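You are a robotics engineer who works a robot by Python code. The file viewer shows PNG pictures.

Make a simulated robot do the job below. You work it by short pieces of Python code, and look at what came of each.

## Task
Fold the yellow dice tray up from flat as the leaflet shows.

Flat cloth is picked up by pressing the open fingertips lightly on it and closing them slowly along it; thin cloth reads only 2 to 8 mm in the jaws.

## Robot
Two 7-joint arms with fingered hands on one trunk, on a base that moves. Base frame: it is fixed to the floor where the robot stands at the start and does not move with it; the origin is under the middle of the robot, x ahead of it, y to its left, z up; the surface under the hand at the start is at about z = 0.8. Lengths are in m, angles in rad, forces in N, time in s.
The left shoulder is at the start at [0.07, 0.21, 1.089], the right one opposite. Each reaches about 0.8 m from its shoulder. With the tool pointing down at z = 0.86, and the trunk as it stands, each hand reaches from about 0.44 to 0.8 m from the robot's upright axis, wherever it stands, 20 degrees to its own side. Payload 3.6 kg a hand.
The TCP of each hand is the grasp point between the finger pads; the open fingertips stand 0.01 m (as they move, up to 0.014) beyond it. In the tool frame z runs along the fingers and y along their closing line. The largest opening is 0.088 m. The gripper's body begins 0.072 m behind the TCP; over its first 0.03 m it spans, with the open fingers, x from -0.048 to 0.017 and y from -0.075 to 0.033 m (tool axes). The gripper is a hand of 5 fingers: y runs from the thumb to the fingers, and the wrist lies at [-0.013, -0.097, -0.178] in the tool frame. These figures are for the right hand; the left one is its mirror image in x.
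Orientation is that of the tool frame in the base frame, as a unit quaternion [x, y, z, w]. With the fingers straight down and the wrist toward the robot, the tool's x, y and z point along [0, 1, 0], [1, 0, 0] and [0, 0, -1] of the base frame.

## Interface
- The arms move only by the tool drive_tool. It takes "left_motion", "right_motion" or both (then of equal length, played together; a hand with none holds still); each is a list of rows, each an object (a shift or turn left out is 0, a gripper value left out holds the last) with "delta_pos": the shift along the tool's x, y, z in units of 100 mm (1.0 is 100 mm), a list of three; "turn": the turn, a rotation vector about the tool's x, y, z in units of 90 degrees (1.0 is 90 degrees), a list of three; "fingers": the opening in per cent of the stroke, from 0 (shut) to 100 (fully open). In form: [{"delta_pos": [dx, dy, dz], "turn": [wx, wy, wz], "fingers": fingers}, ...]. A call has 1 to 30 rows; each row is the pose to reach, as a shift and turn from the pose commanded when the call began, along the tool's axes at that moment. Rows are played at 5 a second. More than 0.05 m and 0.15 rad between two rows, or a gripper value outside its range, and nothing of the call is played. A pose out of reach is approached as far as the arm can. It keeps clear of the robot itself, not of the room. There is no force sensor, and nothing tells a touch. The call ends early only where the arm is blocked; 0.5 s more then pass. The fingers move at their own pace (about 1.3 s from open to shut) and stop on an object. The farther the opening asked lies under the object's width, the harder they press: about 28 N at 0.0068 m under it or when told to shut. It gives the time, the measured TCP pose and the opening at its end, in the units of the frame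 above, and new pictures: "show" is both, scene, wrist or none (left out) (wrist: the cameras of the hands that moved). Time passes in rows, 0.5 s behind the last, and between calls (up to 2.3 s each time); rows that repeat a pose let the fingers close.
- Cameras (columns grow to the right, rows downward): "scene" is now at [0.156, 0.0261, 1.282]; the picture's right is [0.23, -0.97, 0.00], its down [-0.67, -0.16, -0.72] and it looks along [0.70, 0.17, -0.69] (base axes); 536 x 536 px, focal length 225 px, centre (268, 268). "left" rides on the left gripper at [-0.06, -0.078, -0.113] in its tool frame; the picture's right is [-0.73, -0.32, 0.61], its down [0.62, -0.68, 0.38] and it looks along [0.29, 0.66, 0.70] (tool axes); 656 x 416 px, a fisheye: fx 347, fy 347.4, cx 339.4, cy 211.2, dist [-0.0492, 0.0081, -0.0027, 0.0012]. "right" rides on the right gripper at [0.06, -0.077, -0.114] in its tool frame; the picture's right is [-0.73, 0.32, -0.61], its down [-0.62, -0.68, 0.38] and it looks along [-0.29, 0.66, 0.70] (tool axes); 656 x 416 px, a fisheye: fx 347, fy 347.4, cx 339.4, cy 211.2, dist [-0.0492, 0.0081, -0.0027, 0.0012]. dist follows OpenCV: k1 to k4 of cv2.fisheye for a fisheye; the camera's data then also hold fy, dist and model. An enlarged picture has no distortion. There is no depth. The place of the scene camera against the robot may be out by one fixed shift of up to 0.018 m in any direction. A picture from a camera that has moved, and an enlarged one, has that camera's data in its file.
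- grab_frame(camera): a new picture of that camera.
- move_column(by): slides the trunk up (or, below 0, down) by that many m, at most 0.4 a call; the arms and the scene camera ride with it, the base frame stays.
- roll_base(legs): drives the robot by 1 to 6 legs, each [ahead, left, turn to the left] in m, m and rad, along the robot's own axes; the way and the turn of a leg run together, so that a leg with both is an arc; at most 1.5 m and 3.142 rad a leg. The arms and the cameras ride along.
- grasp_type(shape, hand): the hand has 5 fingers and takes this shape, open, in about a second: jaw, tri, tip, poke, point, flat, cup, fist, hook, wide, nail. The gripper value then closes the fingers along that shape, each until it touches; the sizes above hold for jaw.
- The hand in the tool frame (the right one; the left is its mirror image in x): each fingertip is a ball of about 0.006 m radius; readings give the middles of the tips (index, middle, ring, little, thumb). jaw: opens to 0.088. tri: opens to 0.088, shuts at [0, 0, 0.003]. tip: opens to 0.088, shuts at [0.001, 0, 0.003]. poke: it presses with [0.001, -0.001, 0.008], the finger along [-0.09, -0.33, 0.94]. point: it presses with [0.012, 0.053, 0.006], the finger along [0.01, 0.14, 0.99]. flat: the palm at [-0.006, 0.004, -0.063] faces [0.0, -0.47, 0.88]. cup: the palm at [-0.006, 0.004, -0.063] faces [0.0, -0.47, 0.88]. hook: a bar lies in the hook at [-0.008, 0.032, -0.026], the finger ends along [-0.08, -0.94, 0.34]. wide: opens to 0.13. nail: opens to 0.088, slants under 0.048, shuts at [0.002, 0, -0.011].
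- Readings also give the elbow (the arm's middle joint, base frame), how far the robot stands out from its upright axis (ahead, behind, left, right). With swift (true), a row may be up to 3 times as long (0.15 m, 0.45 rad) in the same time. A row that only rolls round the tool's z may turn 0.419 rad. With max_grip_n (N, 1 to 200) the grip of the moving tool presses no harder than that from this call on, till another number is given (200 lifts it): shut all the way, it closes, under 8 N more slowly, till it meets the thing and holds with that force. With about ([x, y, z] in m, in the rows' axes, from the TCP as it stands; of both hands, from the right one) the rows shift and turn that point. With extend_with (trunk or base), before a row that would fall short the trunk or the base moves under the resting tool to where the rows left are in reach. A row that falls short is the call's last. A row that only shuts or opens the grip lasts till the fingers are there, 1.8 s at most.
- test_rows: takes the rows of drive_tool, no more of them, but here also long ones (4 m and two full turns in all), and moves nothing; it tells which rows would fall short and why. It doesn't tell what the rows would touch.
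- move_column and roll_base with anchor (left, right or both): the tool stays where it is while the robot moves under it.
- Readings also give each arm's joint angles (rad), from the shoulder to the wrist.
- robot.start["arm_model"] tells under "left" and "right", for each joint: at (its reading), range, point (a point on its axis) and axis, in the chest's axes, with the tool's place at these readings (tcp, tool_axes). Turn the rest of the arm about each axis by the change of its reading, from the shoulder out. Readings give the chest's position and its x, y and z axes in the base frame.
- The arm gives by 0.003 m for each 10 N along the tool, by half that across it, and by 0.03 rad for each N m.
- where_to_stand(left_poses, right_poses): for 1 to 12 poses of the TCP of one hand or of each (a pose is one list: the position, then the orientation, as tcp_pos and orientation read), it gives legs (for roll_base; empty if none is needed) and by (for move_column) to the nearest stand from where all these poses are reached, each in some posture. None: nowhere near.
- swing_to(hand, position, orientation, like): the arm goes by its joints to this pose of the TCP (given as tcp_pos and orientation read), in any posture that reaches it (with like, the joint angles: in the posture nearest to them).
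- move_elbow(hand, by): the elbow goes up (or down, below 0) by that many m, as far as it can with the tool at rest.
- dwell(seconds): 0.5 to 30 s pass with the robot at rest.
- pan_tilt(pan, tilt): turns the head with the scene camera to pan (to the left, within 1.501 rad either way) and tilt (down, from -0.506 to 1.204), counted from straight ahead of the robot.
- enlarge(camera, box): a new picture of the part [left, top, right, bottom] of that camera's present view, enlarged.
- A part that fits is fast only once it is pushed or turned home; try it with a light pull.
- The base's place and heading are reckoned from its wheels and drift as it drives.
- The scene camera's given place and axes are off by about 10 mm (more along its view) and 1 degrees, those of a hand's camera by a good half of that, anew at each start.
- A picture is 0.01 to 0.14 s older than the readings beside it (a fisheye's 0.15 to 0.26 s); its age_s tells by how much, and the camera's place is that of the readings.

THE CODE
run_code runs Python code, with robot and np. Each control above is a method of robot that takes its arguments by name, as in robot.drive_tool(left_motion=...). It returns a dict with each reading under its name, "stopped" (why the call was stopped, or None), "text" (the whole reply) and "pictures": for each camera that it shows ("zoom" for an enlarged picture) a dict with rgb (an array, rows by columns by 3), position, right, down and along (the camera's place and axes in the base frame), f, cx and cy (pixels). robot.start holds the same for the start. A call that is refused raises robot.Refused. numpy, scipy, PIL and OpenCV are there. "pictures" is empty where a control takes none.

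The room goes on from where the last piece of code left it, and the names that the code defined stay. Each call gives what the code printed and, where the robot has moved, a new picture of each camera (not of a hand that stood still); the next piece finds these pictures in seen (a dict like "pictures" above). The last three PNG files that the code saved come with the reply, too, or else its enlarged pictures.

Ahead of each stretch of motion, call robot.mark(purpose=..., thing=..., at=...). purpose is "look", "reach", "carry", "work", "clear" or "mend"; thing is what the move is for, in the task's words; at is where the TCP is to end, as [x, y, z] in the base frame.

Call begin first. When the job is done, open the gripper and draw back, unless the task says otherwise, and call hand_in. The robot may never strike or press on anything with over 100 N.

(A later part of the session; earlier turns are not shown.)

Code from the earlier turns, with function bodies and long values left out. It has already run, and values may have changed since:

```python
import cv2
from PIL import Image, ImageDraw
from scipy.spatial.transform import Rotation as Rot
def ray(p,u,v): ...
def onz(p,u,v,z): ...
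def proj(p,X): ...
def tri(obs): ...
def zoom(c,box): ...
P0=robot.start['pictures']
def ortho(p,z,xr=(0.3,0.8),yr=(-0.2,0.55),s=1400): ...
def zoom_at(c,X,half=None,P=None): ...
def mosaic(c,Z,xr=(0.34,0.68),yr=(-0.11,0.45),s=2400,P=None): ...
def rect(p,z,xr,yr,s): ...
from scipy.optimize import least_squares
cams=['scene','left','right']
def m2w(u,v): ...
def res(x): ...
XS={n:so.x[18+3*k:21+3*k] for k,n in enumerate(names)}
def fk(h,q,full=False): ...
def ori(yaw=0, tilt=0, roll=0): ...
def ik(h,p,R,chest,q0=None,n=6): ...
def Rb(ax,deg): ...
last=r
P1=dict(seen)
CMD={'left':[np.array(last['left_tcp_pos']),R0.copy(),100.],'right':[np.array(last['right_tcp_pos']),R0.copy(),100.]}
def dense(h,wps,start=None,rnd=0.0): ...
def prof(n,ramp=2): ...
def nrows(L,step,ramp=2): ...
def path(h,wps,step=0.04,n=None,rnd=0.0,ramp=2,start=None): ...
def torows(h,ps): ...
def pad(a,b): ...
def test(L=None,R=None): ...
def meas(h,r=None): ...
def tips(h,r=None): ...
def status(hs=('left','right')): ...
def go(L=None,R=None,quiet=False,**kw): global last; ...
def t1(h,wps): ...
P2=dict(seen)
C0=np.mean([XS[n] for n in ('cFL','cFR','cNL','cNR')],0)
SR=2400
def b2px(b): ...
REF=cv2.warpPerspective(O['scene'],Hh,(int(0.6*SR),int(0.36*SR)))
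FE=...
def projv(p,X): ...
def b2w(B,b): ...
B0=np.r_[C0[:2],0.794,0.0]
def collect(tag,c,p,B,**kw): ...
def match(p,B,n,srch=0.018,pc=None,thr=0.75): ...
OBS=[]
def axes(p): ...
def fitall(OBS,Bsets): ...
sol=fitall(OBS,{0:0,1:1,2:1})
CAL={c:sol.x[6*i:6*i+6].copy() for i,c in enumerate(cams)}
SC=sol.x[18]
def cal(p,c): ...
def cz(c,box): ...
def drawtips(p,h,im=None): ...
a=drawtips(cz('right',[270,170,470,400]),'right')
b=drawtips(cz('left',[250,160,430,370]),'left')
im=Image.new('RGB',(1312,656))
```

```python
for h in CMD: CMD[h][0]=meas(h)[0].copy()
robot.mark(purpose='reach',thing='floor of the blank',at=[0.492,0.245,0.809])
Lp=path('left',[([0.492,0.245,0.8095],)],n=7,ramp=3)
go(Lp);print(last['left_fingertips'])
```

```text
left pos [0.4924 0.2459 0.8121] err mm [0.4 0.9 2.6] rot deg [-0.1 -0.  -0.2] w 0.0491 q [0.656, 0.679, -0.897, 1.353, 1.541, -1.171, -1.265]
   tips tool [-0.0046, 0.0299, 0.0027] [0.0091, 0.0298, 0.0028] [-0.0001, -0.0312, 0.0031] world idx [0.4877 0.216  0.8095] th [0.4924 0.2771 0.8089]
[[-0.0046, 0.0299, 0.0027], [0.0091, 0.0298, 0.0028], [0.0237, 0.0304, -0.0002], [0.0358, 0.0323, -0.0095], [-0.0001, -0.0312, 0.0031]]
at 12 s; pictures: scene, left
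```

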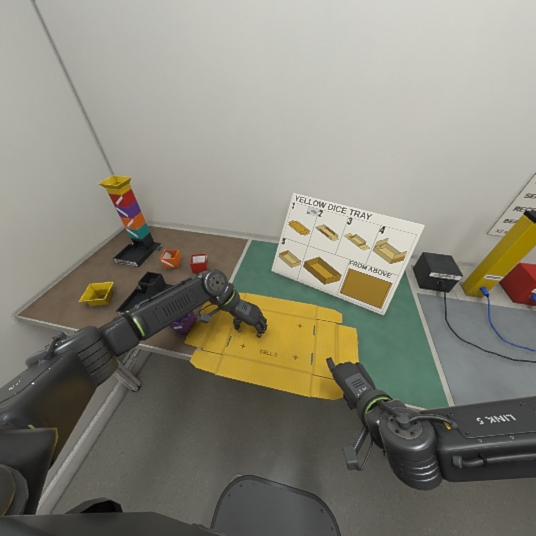

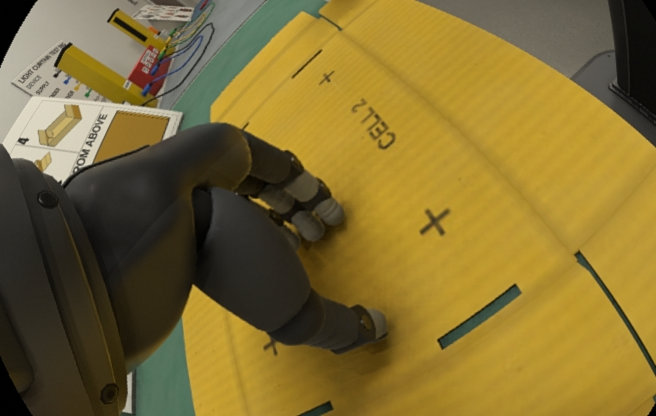

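```python
robot.mark(purpose='carry',thing='flat blank, slid clear of the bins',at=[0.484,0.14,0.811])
Lp=path('left',[([0.484,0.14,0.8095],)],n=11,ramp=3)
go(Lp)
def locate(B,cs=cams,feats=None,srch=0.015,verbose=True):
    src=[];dst=[];nm=[]
    for c in cs:
        p=cal(robot.grab_frame(camera=c)['pictures'][c],c)
        for n in (feats or FE):
            b=FE[n];FE[n]=b
            m=match2(p,B,n,srch)
            if m is not None: src.append(b*SC);dst.append(m);nm.append(c[0]+':'+n)
    src=np.array(src);dst=np.array(dst)
    s=least_squares(lambda x:((b2w([x[0],x[1],0,x[2]],src)[:,:2]-dst)/0.001).ravel(),[B[0],B[1],B[3]],loss='cauchy')
    e=np.linalg.norm(s.fun.reshape(-1,2),axis=1)
    if verbose: print('B',s.x,'deg',np.degrees(s.x[2]).round(2),'inl',(e<2).sum(),'of',len(e),[(a,round(float(x),1)) for a,x in zip(nm,e)])
    return np.array([s.x[0],s.x[1],B[2],s.x[2]])
def match2(p,B,n,srch):
    b=FE[n];hw=0.024 if n[0] in 'st' else 0.013
    k=int((hw+srch)*SR);g=np.arange(-k,k+1)/SR
    bb=np.stack(np.meshgrid(b[0]-g,b[1]-g,indexing='ij'),-1)
    u,v=projv(p,b2w(B,bb*SC));h,w=p['rgb'].shape[:2]
    if not(5<u[k,k]<w-5 and 5<v[k,k]<h-5): return None
    im=cv2.remap(np.ascontiguousarray(p['rgb']),u.astype('f4'),v.astype('f4'),cv2.INTER_CUBIC)
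    kk=int(hw*SR);T=cv2.getRectSubPix(REF,(2*kk+1,2*kk+1),tuple(float(x) for x in b2px(b)))
    f=lambda a:cv2.GaussianBlur((a[...,0].astype('f4')-0.5*a[...,2]).astype('f4'),(0,0),2.0)
    Cc=cv2.matchTemplate(f(im),f(T),cv2.TM_CCOEFF_NORMED);i,j=np.unravel_index(Cc.argmax(),Cc.shape)
    if Cc[i,j]<0.72 or i in(0,len(Cc)-1) or j in(0,len(Cc)-1): return None
    return b2w(B,(b-np.array([i-(k-kk),j-(k-kk)])/SR)*SC)[:2]
B=locate(np.array([0.4916,0.0706,0.803,0.0]))
```

```text
left pos [0.4853 0.1407 0.8133] err mm [1.3 0.7 3.8] rot deg [-0.3 -0.  -0. ] w 0.0488 q [0.698, 0.508, -1.002, 1.398, 1.386, -1.098, -1.028]
   tips tool [-0.0057, 0.0291, 0.0035] [0.0091, 0.0292, 0.0038] [-0.0008, -0.0317, 0.0022] world idx [0.4796 0.1116 0.81  ] th [0.4845 0.1724 0.8109]
B [ 0.4967  0.065  -0.0167] deg -0.95 inl 2 of 8 [('s:NWl', 3.7), ('s:eFR', 20.7), ('s:eNL', 22.6), ('s:RIf', 8.9), ('l:FWr', 0.3), ('l:RIn', 13.1), ('r:NWl', 0.7), ('r:RIf', 4.5)]
at 14 s; pictures: scene, left
```

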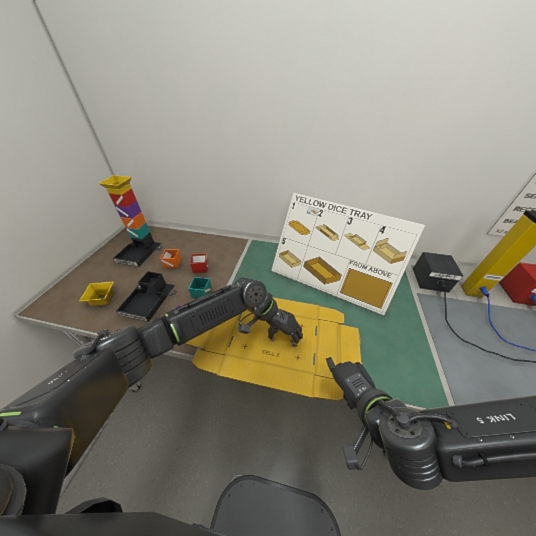

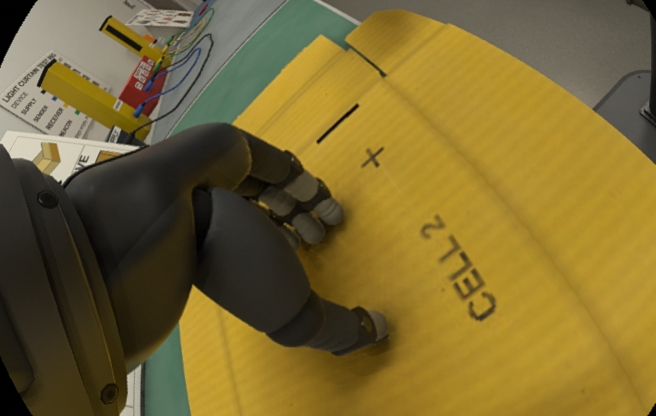

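```python
print(last['text'])
B=locate(np.array([0.4996,0.168,0.803,0.0]))
P3={c:robot.grab_frame(camera=c)['pictures'][c] for c in cams}
def pnp(c,B,p=None,feats=None):
    p=cal(p or robot.grab_frame(camera=c)['pictures'][c],c);D=[];bs=[]
    for n in (feats or FE):
        m=match2(p,B,n,0.008)
        if m is not None:
            d=np.r_[m,B[2]]-p['position'];D.append(d/np.linalg.norm(d));bs.append(FE[n]*SC)
    D=np.array(D);bs=np.array(bs)
    def f(x):
        X=b2w(x,bs)-p['position'];X/=np.linalg.norm(X,axis=1)[:,None];return ((X-D)/0.002).ravel()
    s=least_squares(f,B,loss='cauchy',x_scale='jac');print(c,s.x,len(D),np.linalg.norm(s.fun.reshape(-1,3),axis=1).round(1));return s.x
for c in cams: pnp(c,B)
z1=zoom('left',[270,170,400,370])
z2=zoom('right',[240,60,380,200])
```

```text
t: 14.4
left_tcp_pos: [0.4853, 0.1407, 0.8133]
left_orientation: [1.0, 0.0, 0.0, 0.003]
left_gripper_width: 0.0488
left_shape: jaw
left_fingertips: [[-0.0057, 0.0291, 0.0035], [0.0091, 0.0292, 0.0038], [0.0237, 0.0304, -0.0002], [0.0358, 0.0323, -0.0095], [-0.0008, -0.0317, 0.0022]]
left_joint angles: [0.698, 0.508, -1.002, 1.398, 1.386, -1.098, -1.028]
left_elbow: [0.2617, 0.4066, 1.0352]
right_tcp_pos: [0.3733, -0.0014, 0.8762]
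right_orientation: [0.458, 0.875, 0.072, 0.137]
right_gripper_width: 0.0441
right_shape: nail
right_fingertips: [[-0.0002, 0.0283, -0.0111], [-0.0068, -0.0029, -0.0396], [-0.0206, -0.0057, -0.0455], [-0.0298, -0.0072, -0.0529], [0.0002, -0.0273, -0.0108]]
right_joint angles: [1.25, 0.738, -2.171, 2.334, -0.199, -1.203, 1.532]
right_elbow: [0.2956, -0.3324, 1.1437]
left joints allow a turn about the tool's z of: [1.222, -1.745]
trunk travel left (down, up): [-0.775, 0.165]
robot x, y, heading: [-0.0005, 0.0708, -0.001]
stands out: [0.548, 0.267, 0.417, 0.472]
chest position: [0.0017, 0.0713, 1.2392]
chest axes: [[1.0, -0.0008, -0.001], [0.0008, 1.0, -0.0005], [0.001, 0.0005, 1.0]]
head pan, tilt: [0.232, 0.759]
B [0.4998 0.17   0.001 ] deg 0.06 inl 26 of 32 [('s:cNL', 0.3), ('s:cNR', 0.4), ('s:FWr', 0.2), ('s:NWl', 1.1), ('s:NWr', 0.7), ('s:eFL', 14.3), ('s:eFR', 0.1), ('s:eNL', 0.4), ('s:eNR', 10.0), ('s:LIf', 0.9), ('s:LIn', 3.3), ('s:RIf', 0.9), ('s:sFR', 1.1), ('s:sNR', 0.3), ('s:txt', 0.2), ('l:cNR', 1.5), ('l:NWr', 0.7), ('l:eNR', 1.5), ('l:RIn', 2.8), ('l:sNR', 1.2), ('l:txt', 1.6), ('r:cFR', 0.8), ('r:cNL', 1.2), ('r:cNR', 0.8), ('r:NWr', 0.2), ('r:eFL', 2.9), ('r:eFR', 10.6), ('r:eNR', 0.9), ('r:sFL', 0.8), ('r:sFR', 1.1), ('r:sNR', 0.7), ('r:txt', 1.1)]
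scene [0.4995 0.1699 0.8035 0.0011] 14 [0.3 0.3 0.1 0.6 0.3 1.3 0.2 0.4 0.4 2.1 0.4 0.7 0.3 0.1]
left [0.4993 0.1689 0.8032 0.0008] 6 [0.5 1.2 0.3 0.5 0.3 0. ]
right [0.4997 0.1704 0.8032 0.0042] 10 [0.2 0.7 0.4 1.1 0.5 0.1 0.1 1.1 0.3 0.4]
at 14 s; pictures: 107_zoom.png, 108_zoom.png
```

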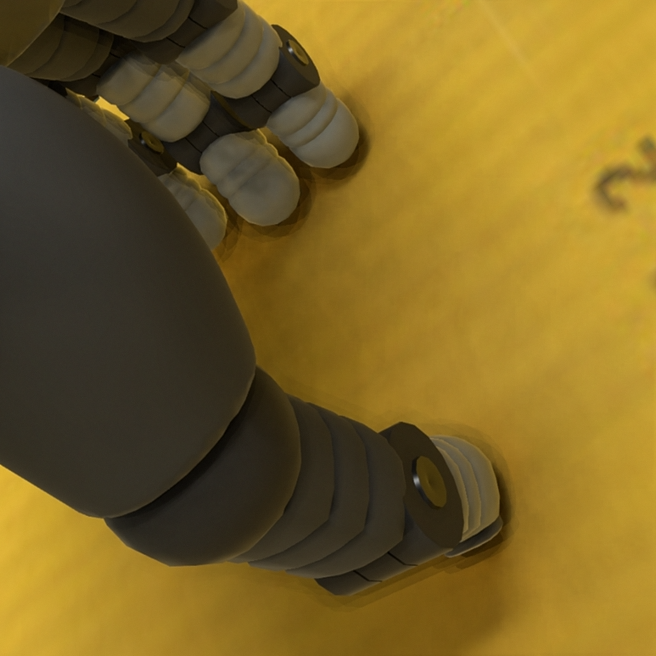

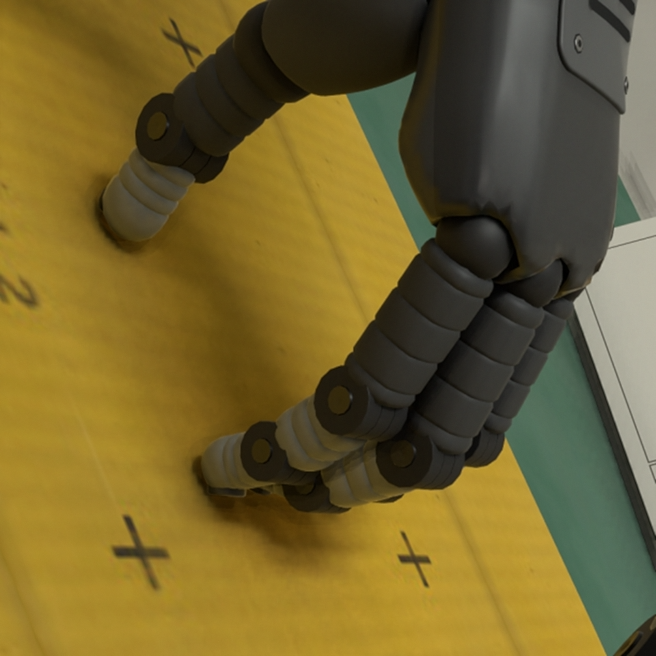

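```python
def tool_pt(p,h,r,u,v,xpl):
    o,d=ray(p,u,v);t,R=meas(h,r);o=R.T@(o-t);d=R.T@d
    return o+d*(xpl-o[0])/d[0]
pr=cal(P0['right'],'right')
im=Image.fromarray(pr['rgb']).crop((270,160,450,410)).resize((900,1250),Image.LANCZOS);im.save('a.png')
for nm,(u,v,x) in {'tip':(357.6,203.5,0.005),'DIP':(362,191.4,0.0115),'PIP':(382.8,181.5,0.012),'thtip':(291,377,0.0),'thIP':(306,352,0.0075)}.items():
    print('open',nm,tool_pt(pr,'right',robot.start,u,v,x))
zz=cz('right',[280,290,400,410]);zi=cz('right',[340,160,450,270])
for nm,(p,u,v,x) in {'thtip':(zz,290,180,0),'thIP':(zz,222,342,0.0075),'thnail':(zz,212,160,0.004),'itip':(zi,175,395,0),'iDIP':(zi,212,232,0.0065),'iPIP':(zi,380,55,0.0075),'inail':(zi,112,432,0.003)}.items():
    print('nail',nm,tool_pt(p,'right',last,u,v,x))
```

```text
open tip [0.005  0.0458 0.0014]
open DIP [ 0.0115  0.0411 -0.0113]
open PIP [ 0.012   0.0365 -0.0286]
open thtip [ 0.     -0.0525  0.0014]
open thIP [ 0.0075 -0.0457 -0.0159]
nail thtip [ 0.     -0.0273 -0.0113]
nail thIP [ 0.0075 -0.0463 -0.0233]
nail thnail [ 0.004  -0.0265 -0.0038]
nail itip [ 0.      0.0298 -0.0106]
nail iDIP [ 0.0065  0.0405 -0.0177]
nail iPIP [ 0.0075  0.0515 -0.0352]
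nail inail [ 0.003   0.024  -0.0081]
at 14 s; pictures: a.png
```

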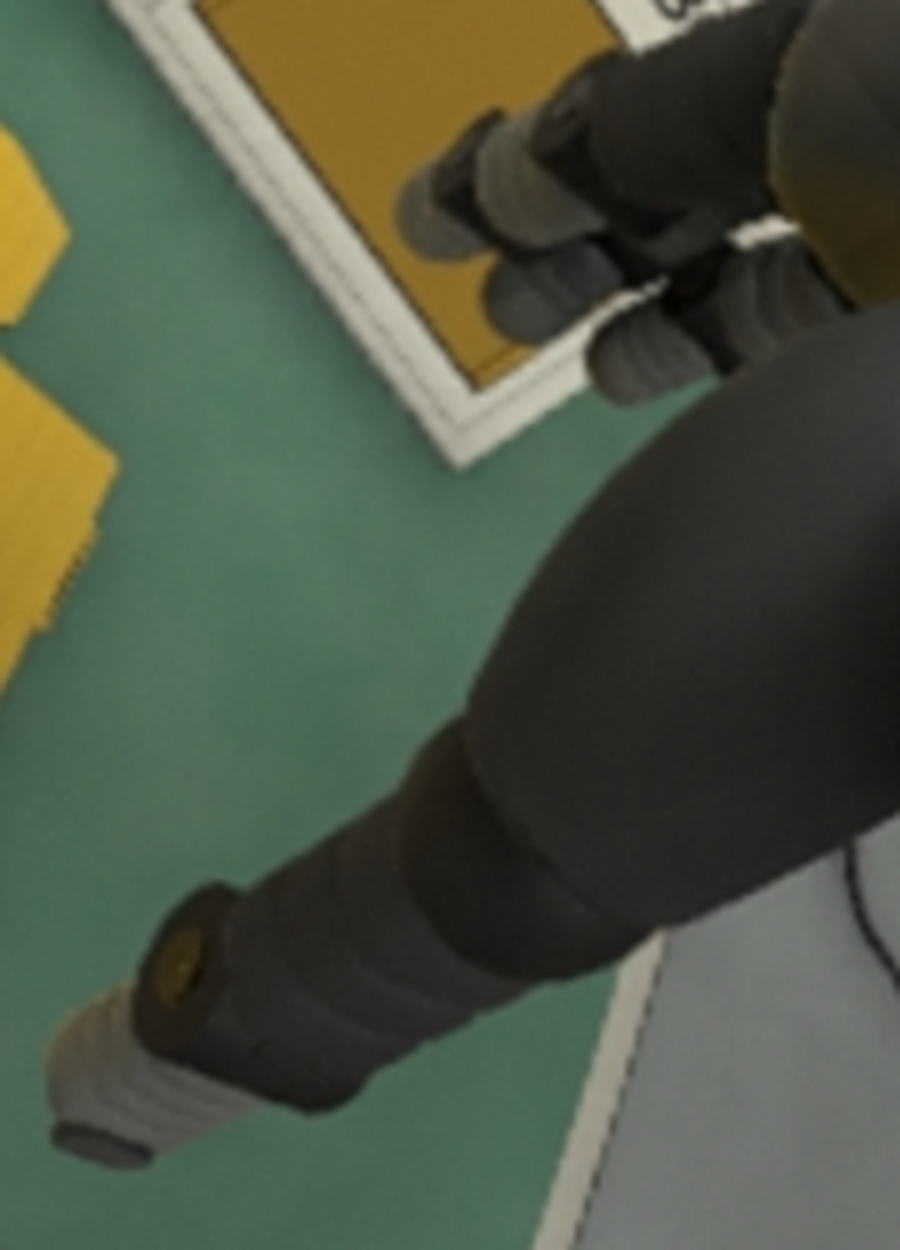

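```python
robot.mark(purpose='mend',thing='floor of the blank, pressed with the open pads after the nails slid',at=[0.492,0.235,0.811])
Lp=path('left',[([0.484,0.145,0.826],None,62),([0.492,0.232,0.826],None,100),([0.492,0.235,0.8075],None,100)],n=13,ramp=2,rnd=0.006)
go(Lp);print(last['left_fingertips'])
B=locate(B,verbose=False);print(B)
```

```text
left pos [0.4929 0.2349 0.8115] err mm [ 0.9 -0.1  4. ] rot deg [-1.  -0.2 -0.1] w 0.0875 q [0.656, 0.658, -0.902, 1.347, 1.538, -1.159, -1.258]
   tips tool [-0.0046, 0.0504, 0.0017] [0.0078, 0.0512, 0.0016] [0.0, -0.0497, 0.0004] world idx [0.4882 0.1845 0.8107] th [0.493  0.2846 0.8102]
[[-0.0046, 0.0504, 0.0017], [0.0078, 0.0512, 0.0016], [0.0229, 0.0511, -0.0003], [0.0363, 0.0483, -0.0155], [0.0, -0.0497, 0.0004]]
[0.5    0.1699 0.803  0.0016]
at 18 s; pictures: scene, left
```

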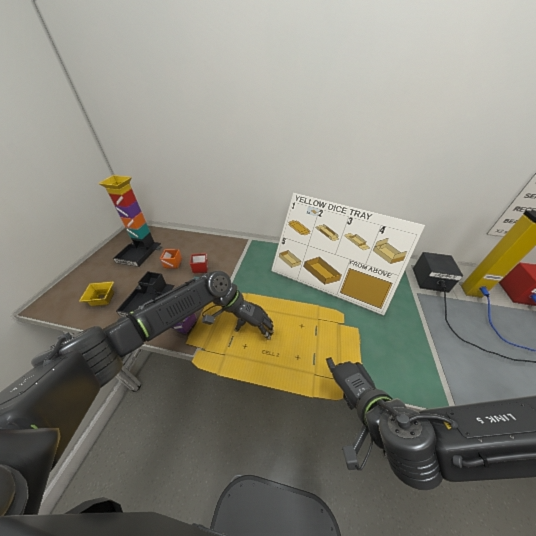

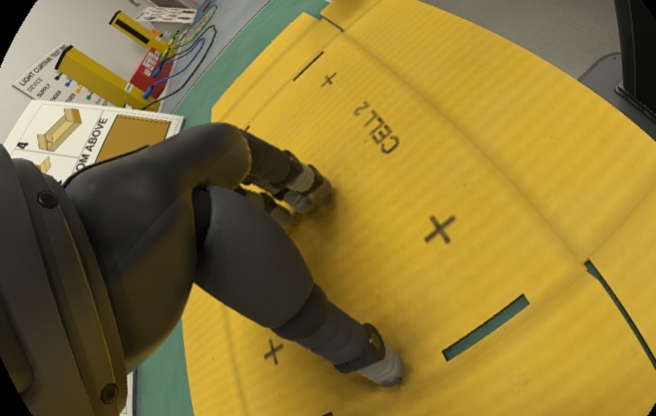

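```python
robot.mark(purpose='carry',thing='flat blank, slid clear of the bins',at=[0.484,0.135,0.811])
Lp=path('left',[([0.490,0.21,0.8075],)],n=4,ramp=1)
go(Lp)
B=locate(B+[-0.001,-0.013,0,0],srch=0.02)
```

```text
left pos [0.4914 0.2115 0.812 ] err mm [1.4 1.5 4.5] rot deg [-1.1 -0.2 -0. ] w 0.0878 q [0.66, 0.625, -0.916, 1.372, 1.499, -1.141, -1.201]
   tips tool [-0.0046, 0.0504, 0.0017] [0.01, 0.05, 0.0032] [0.0, -0.0497, 0.0004] world idx [0.4868 0.1611 0.8113] th [0.4914 0.2612 0.8106]
B [0.5    0.1687 0.0011] deg 0.06 inl 27 of 33 [('s:cFR', 0.5), ('s:cNL', 0.2), ('s:cNR', 0.7), ('s:FWr', 0.1), ('s:NWl', 0.4), ('s:NWr', 1.0), ('s:eFR', 0.8), ('s:eNL', 0.7), ('s:LIn', 0.3), ('s:RIf', 0.9), ('s:sFR', 0.4), ('s:sNL', 0.6), ('s:sNR', 0.5), ('s:txt', 0.5), ('l:cFL', 2.7), ('l:cNL', 1.3), ('l:cNR', 0.4), ('l:FWr', 21.0), ('l:RIf', 2.9), ('l:RIn', 0.8), ('l:sNR', 1.7), ('l:txt', 0.9), ('r:cFR', 1.1), ('r:cNL', 1.6), ('r:cNR', 0.8), ('r:NWr', 0.3), ('r:eFL', 16.2), ('r:eFR', 18.8), ('r:eNR', 0.8), ('r:sFR', 1.0), ('r:sNL', 3.1), ('r:sNR', 0.8), ('r:txt', 1.0)]
at 19 s; pictures: scene, left
```

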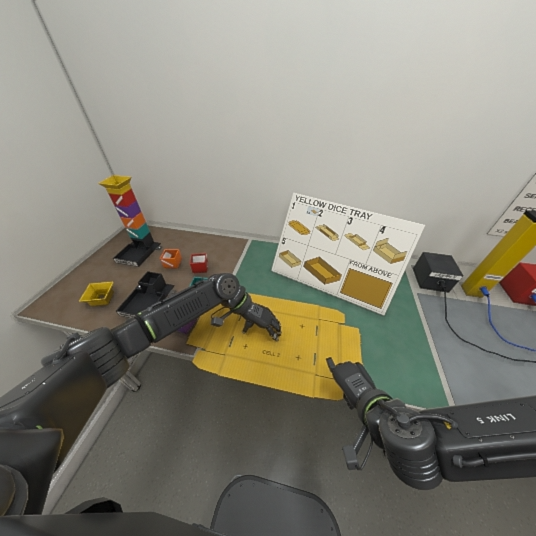

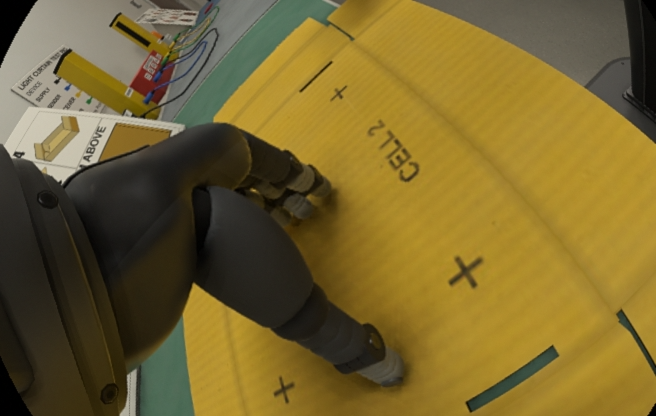

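```python
for nm,(p,u,v,x) in {'mPIP':(zi,320,360,-0.001),'mDIP':(zi,240,580,-0.001)}.items():
    print('nail',nm,tool_pt(p,'right',last,u,v,x))
TH=np.array([0.0,-0.0273,-0.011]);IX=np.array([0.0,0.0283,-0.011])
HX=0.0865
def wallpt(side,phi,rho,yb,d=0.0085):
    # side -1 near, +1 far; ball centre on the outer face
    f=np.radians(phi)
    return b2w(B,[side*(HX+rho*np.cos(f)+d*np.sin(f)),yb,-0.001+rho*np.sin(f)-d*np.cos(f)])
def at(tip,X,R,f=None): return (np.array(X)-R@tip,R,f)
yb=-0.092
Ra=ori(35,25)
w1=[at(TH,b2w(B,[-0.166,yb-0.02,0.03]),Ra),at(TH,b2w(B,[-0.164,yb-0.004,-0.008]),Ra)]
w2=[at(TH,b2w(B,[-0.146,yb,-0.009]),Ra),at(TH,wallpt(-1,6,0.049,yb),Ra)]
for ph in range(15,116,10): w2.append(at(TH,wallpt(-1,ph,0.046,yb),ori(35,25-20*max(0,ph-25)/90)))
p1=path('right',w1,step=0.025,rnd=0.008)
p2=path('right',w2,step=0.009,start=p1[-1])
print(len(p1),len(p2));test(None,p1+p2);
```

```text
nail mPIP [-0.001  0.026 -0.028]
nail mDIP [-0.001   0.0038 -0.0269]
8 20
every row is in reach
right fingertips at the last pose, as now bent (base frame): [[0.47, 0.109, 0.852], [0.447, 0.084, 0.877], [0.452, 0.071, 0.884], [0.456, 0.063, 0.89], [0.424, 0.077, 0.847]]
at 19 s; pictures: scene
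```

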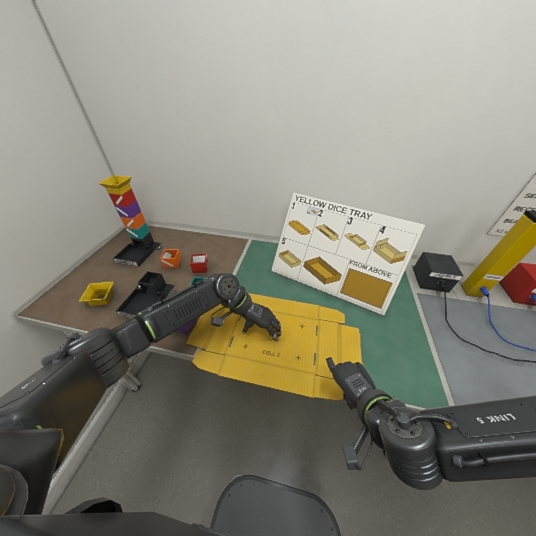

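```python
robot.mark(purpose='reach',thing='near long wall, under its overhanging edge',at=[float(x) for x in p1[-1][0]])
go(None,p1)
a=drawtips(cz('right',[230,170,470,410]),'right');a.save('a.png')
pnp('right',B)
```

```text
right pos [0.3581 0.0891 0.7973] err mm [-2.1 -0.3  0.7] rot deg [-0.2  0.  -0.3] w 0.0441 q [0.883, 0.515, -2.065, 1.957, -0.595, -1.08, 1.78]
   tips tool [-0.0002, 0.0283, -0.0111] [-0.0068, -0.0029, -0.0396] [0.0002, -0.0273, -0.0108] world idx [0.3755 0.1009 0.8193] th [0.3339 0.0726 0.7956]
right [0.5023 0.1703 0.8018 0.0076] 5 [0.4 0.3 0.3 0.5 0.2]
at 21 s; pictures: scene, right, left, a.png
```

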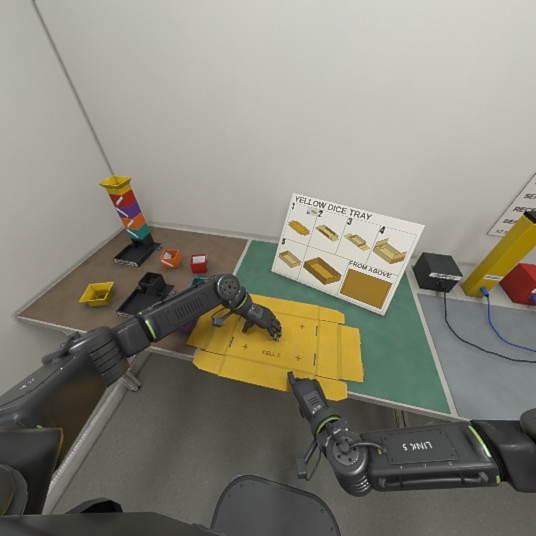

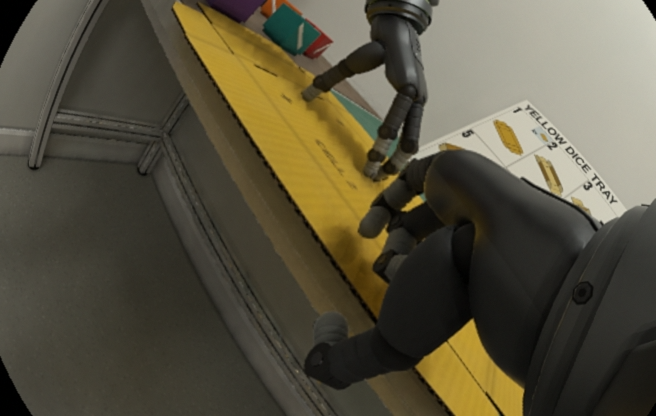

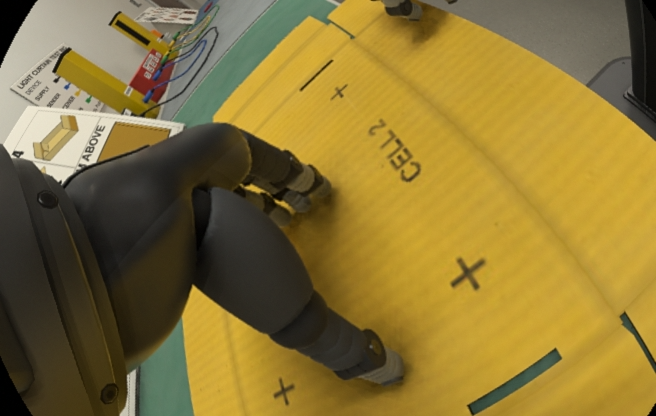

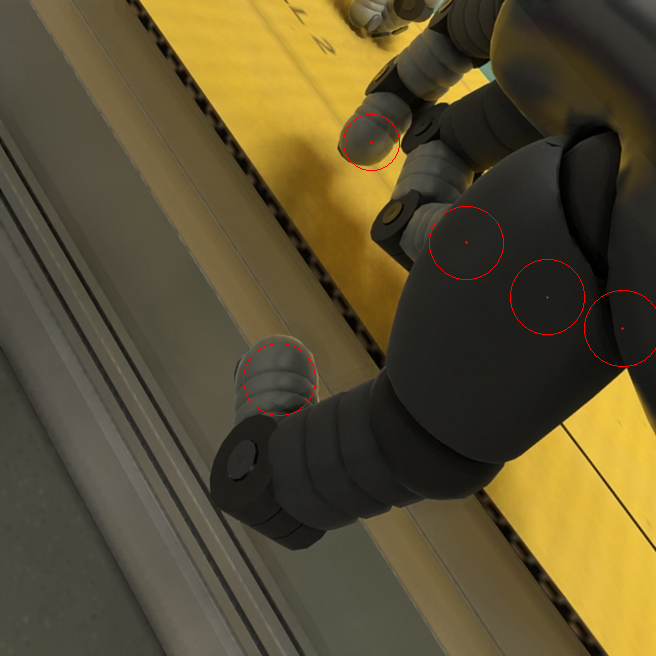

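```python
CMD['right'][0]=CMD['right'][0]+[-0.0018,0,0.0003]
p2=path('right',w2,step=0.009)
robot.mark(purpose='work',thing='near long wall, folded up',at=[float(x) for x in p2[-1][0]])
go(None,p2)
B=locate(B,feats=['cFL','cFR','cNL','cNR','FWl','FWr','eFR','LIf','LIn','RIf','RIn','sFR','sNR','sNL'],verbose=False);print(B)
```

```text
right pos [0.4473 0.094  0.837 ] err mm [-1.1  1.2 -1.7] rot deg [-0.2  0.1 -0.1] w 0.0441 q [1.278, 0.412, -2.021, 1.852, 0.286, -0.873, 1.468]
   tips tool [-0.0002, 0.0283, -0.0111] [-0.0068, -0.0029, -0.0396] [0.0007, -0.0294, -0.012] world idx [0.4698 0.1095 0.8504] th [0.422  0.0772 0.8465]
[ 0.4987  0.17    0.803  -0.0116]
at 26 s; pictures: scene, right
```

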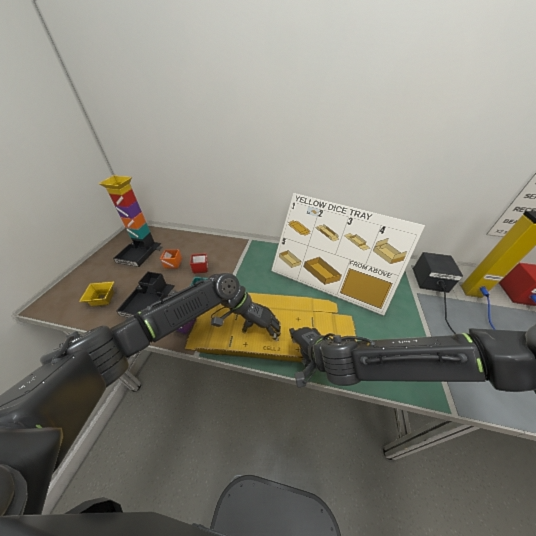

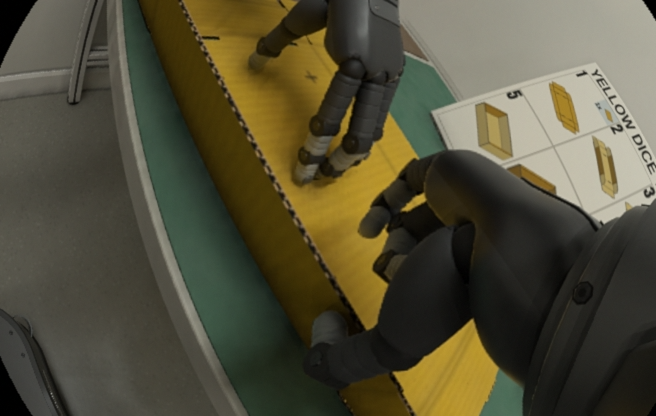

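```python
HY=0.1253;WH=0.0578;HA=0.127;EW=0.060;RIM=0.0075;IW=0.0545;HZ=-0.001
ANG=dict(N=115,F=0,eNL=0,eNR=0,eFL=0,eFR=0,LA=0,LB=0,LC=0,RA=0,RB=0,RC=0)
def model(A=None,Bp=None):
    A={**ANG,**(A or {})};Bp=B if Bp is None else Bp;Ls={}
    Ls['base']=[[-HX,-HY,0],[-HX,HY,0],[HX,HY,0],[HX,-HY,0],[-HX,-HY,0]]
    for sx,k in ((-1,'N'),(1,'F')):
        f=np.radians(A[k]);u=np.array([sx*np.cos(f),0,np.sin(f)]);n=np.array([-sx*np.sin(f),0,np.cos(f)]);o=np.array([sx*HX,0,HZ])-HZ*n
        ey=np.array([0,1.,0])
        Ls[k]=[o-HY*ey,o-HY*ey+WH*u,o+HY*ey+WH*u,o+HY*ey]
        for sy,kk in ((1,'L'),(-1,'R')):
            g=np.radians(A['e'+k+kk]);w=sy*ey*np.cos(g)+n*np.sin(g);oo=o+sy*HY*ey
            Ls['e'+k+kk]=[oo+a*w+b*u for a,b in ((0,0.003),(0.078,0.003),(0.0818,0.007),(0.0818,0.0405),(0.057,0.052),(0,0.056))]
    for sy,k in ((1,'L'),(-1,'R')):
        o=np.array([0,sy*HA,HZ]);a=0;ex=np.array([1.,0,0])
        for nm,l,w0,w1 in (('A',EW,0.088,0.088),('B',RIM,0.084,0.084),('C',IW,0.084,0.0808)):
            a+=np.radians(A[k+nm]);u=np.array([0,sy*np.cos(a),np.sin(a)]);n=np.array([0,-sy*np.sin(a),np.cos(a)]);t=-HZ*n
            Ls[k+nm]=[o+t-w0*ex,o+t+l*u-w1*ex,o+t+l*u+w1*ex,o+t+w0*ex];o=o+l*u
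    for sx in (-1,1):
        for sy in (-1,1):
            c=np.array([sx*0.0516,sy*0.0768,0]);Ls['c%d%d'%(sx,sy)]=[c-[.007,0,0],c+[.007,0,0],c,c-[0,.007,0],c+[0,.007,0]]
            Ls['s%d%d'%(sx,sy)]=[[sx*a,sy*b,0] for a,b in ((0.028,0.1193),(0.0635,0.1193),(0.0635,0.1239),(0.028,0.1239),(0.028,0.1193))]
    return {k:b2w(Bp,np.array(v,float)) for k,v in Ls.items()}
def overlay(p,A=None,Bp=None,sc=1,only=None):
    im=Image.fromarray(p['rgb']);im=im.resize((int(im.width*sc),int(im.height*sc)),Image.LANCZOS);d=ImageDraw.Draw(im)
    for k,L in model(A,Bp).items():
        if only and k not in only: continue
        for a,b in zip(L[:-1],L[1:]):
            X=a+(b-a)*np.linspace(0,1,12)[:,None]
            ok=((X-p['position'])@p['along'])>0.01
            if ok.sum()<2: continue
            u,v=projv(p,X[ok]);d.line([((x+.5)*sc-.5,(y+.5)*sc-.5) for x,y in zip(u,v)],fill=(255,0,0) if k[0]!='e' else (0,0,255))
    return im
def gf(c): return cal(robot.grab_frame(camera=c)['pictures'][c],c)
def views(A=None,Bp=None,box=[180,260,380,410]):
    overlay(cz('scene',box),A,Bp,sc=1.8).save('vs.png');overlay(gf('left'),A,Bp,sc=2).save('vl.png');overlay(gf('right'),A,Bp,sc=2).save('vr.png')
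views()
```

```text
at 26 s; pictures: vs.png, vl.png, vr.png
```

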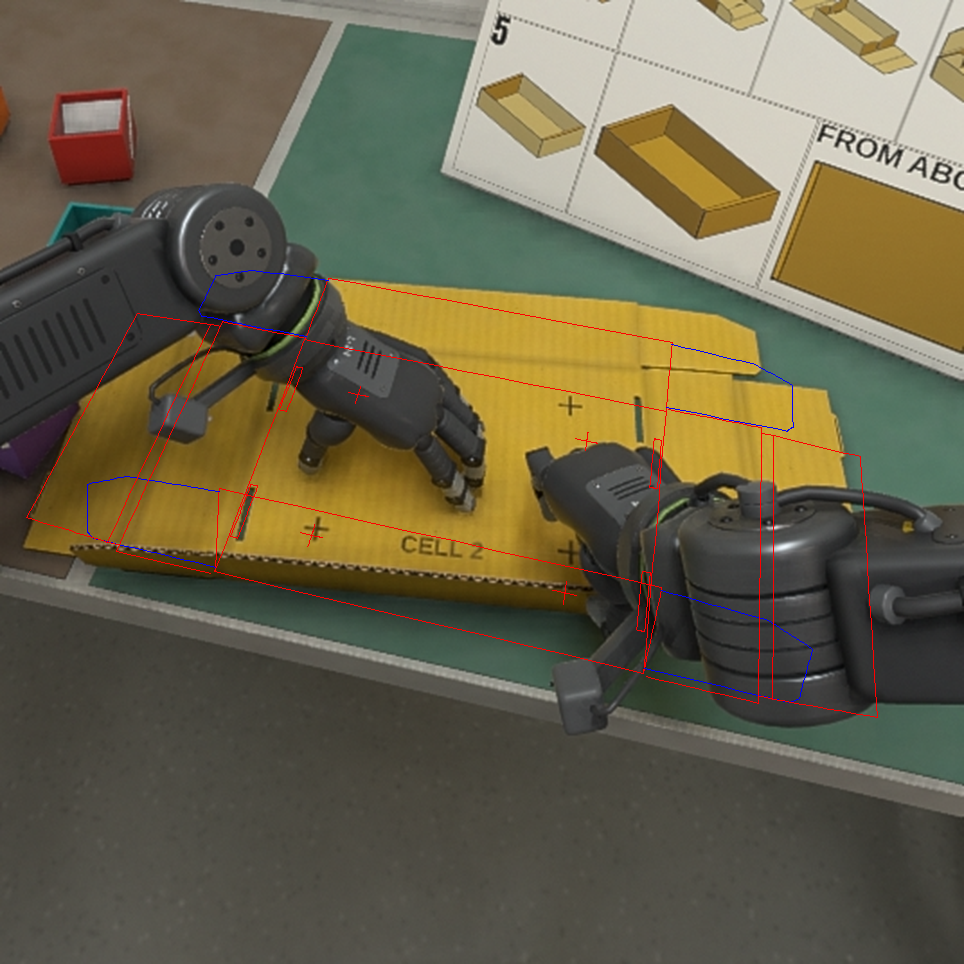

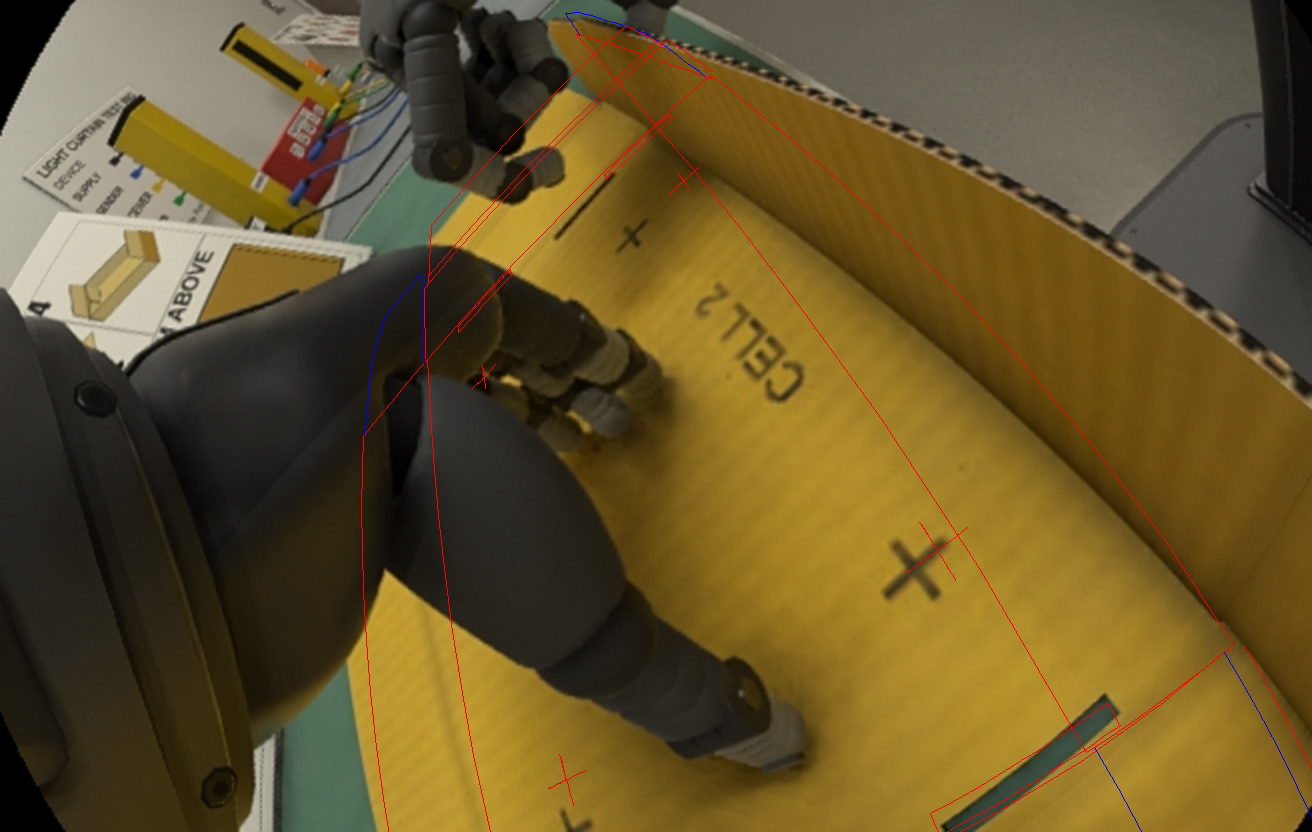

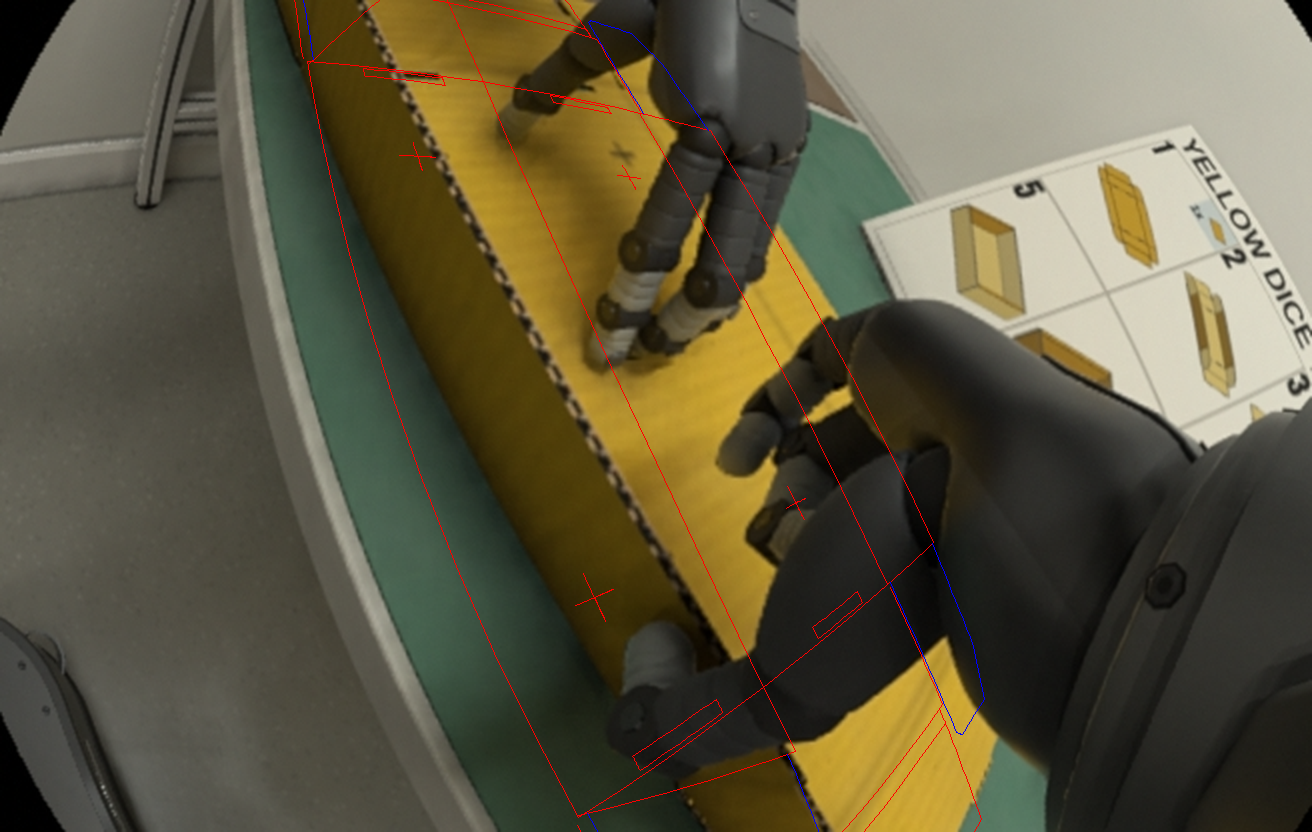

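```python
ps=cz('scene',[180,260,380,410])
def fitB(p,prs,sc=1.8,z=0.803):
    src=np.array([a for a,b in prs]);dst=np.array([onz(p,(b[0]+.5)/sc-.5,(b[1]+.5)/sc-.5,z)[:2] for a,b in prs])
    s=least_squares(lambda x:(b2w([x[0],x[1],0,x[2]],src)[:,:2]-dst).ravel(),[0.5,0.17,0]);print(s.x,np.degrees(s.x[2]),s.fun.round(4))
    return np.array([s.x[0],s.x[1],z,s.x[2]])
cx_,cy_=0.0516,0.0768
B=fitB(ps,[((-cx_,cy_),(317,528)),((-cx_,-cy_),(570,551)),((cx_,-cy_),(570,405))])
FLAT=['cFL','cFR','cNL','cNR','FWl','FWr','eFR','LIf','LIn','RIf','RIn','sFR','sNR','sNL','sFL','txt']
B=locate(B,feats=FLAT,srch=0.008)
ANG['N']=92
views()
print(last['left_tcp_pos'],last['left_fingertips'],last['left_orientation'],CMD['left'][0])
```

```text
[0.5139 0.1763 0.1249] 7.156353578901903 [-0.0001  0.0005 -0.0001 -0.0004  0.0003 -0.0001]
B [0.5141 0.1771 0.1221] deg 7.0 inl 10 of 13 [('s:cFR', 0.5), ('s:cNL', 0.3), ('s:FWr', 1.6), ('s:eFR', 0.8), ('s:LIn', 0.3), ('s:RIf', 1.1), ('s:sFR', 3.7), ('s:sNL', 0.3), ('l:cNL', 0.3), ('l:RIn', 5.1), ('l:txt', 1.3), ('r:cFL', 1.4), ('r:RIf', 7.0)]
[0.4911, 0.2117, 0.8116] [[-0.0046, 0.0504, 0.0017], [0.009, 0.0477, 0.0037], [0.0229, 0.0511, -0.0003], [0.0363, 0.0483, -0.0155], [0.0, -0.0497, 0.0004]] [1.0, 0.002, 0.003, 0.01] [0.49   0.21   0.8075]
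at 26 s; pictures: vs.png, vl.png, vr.png
```

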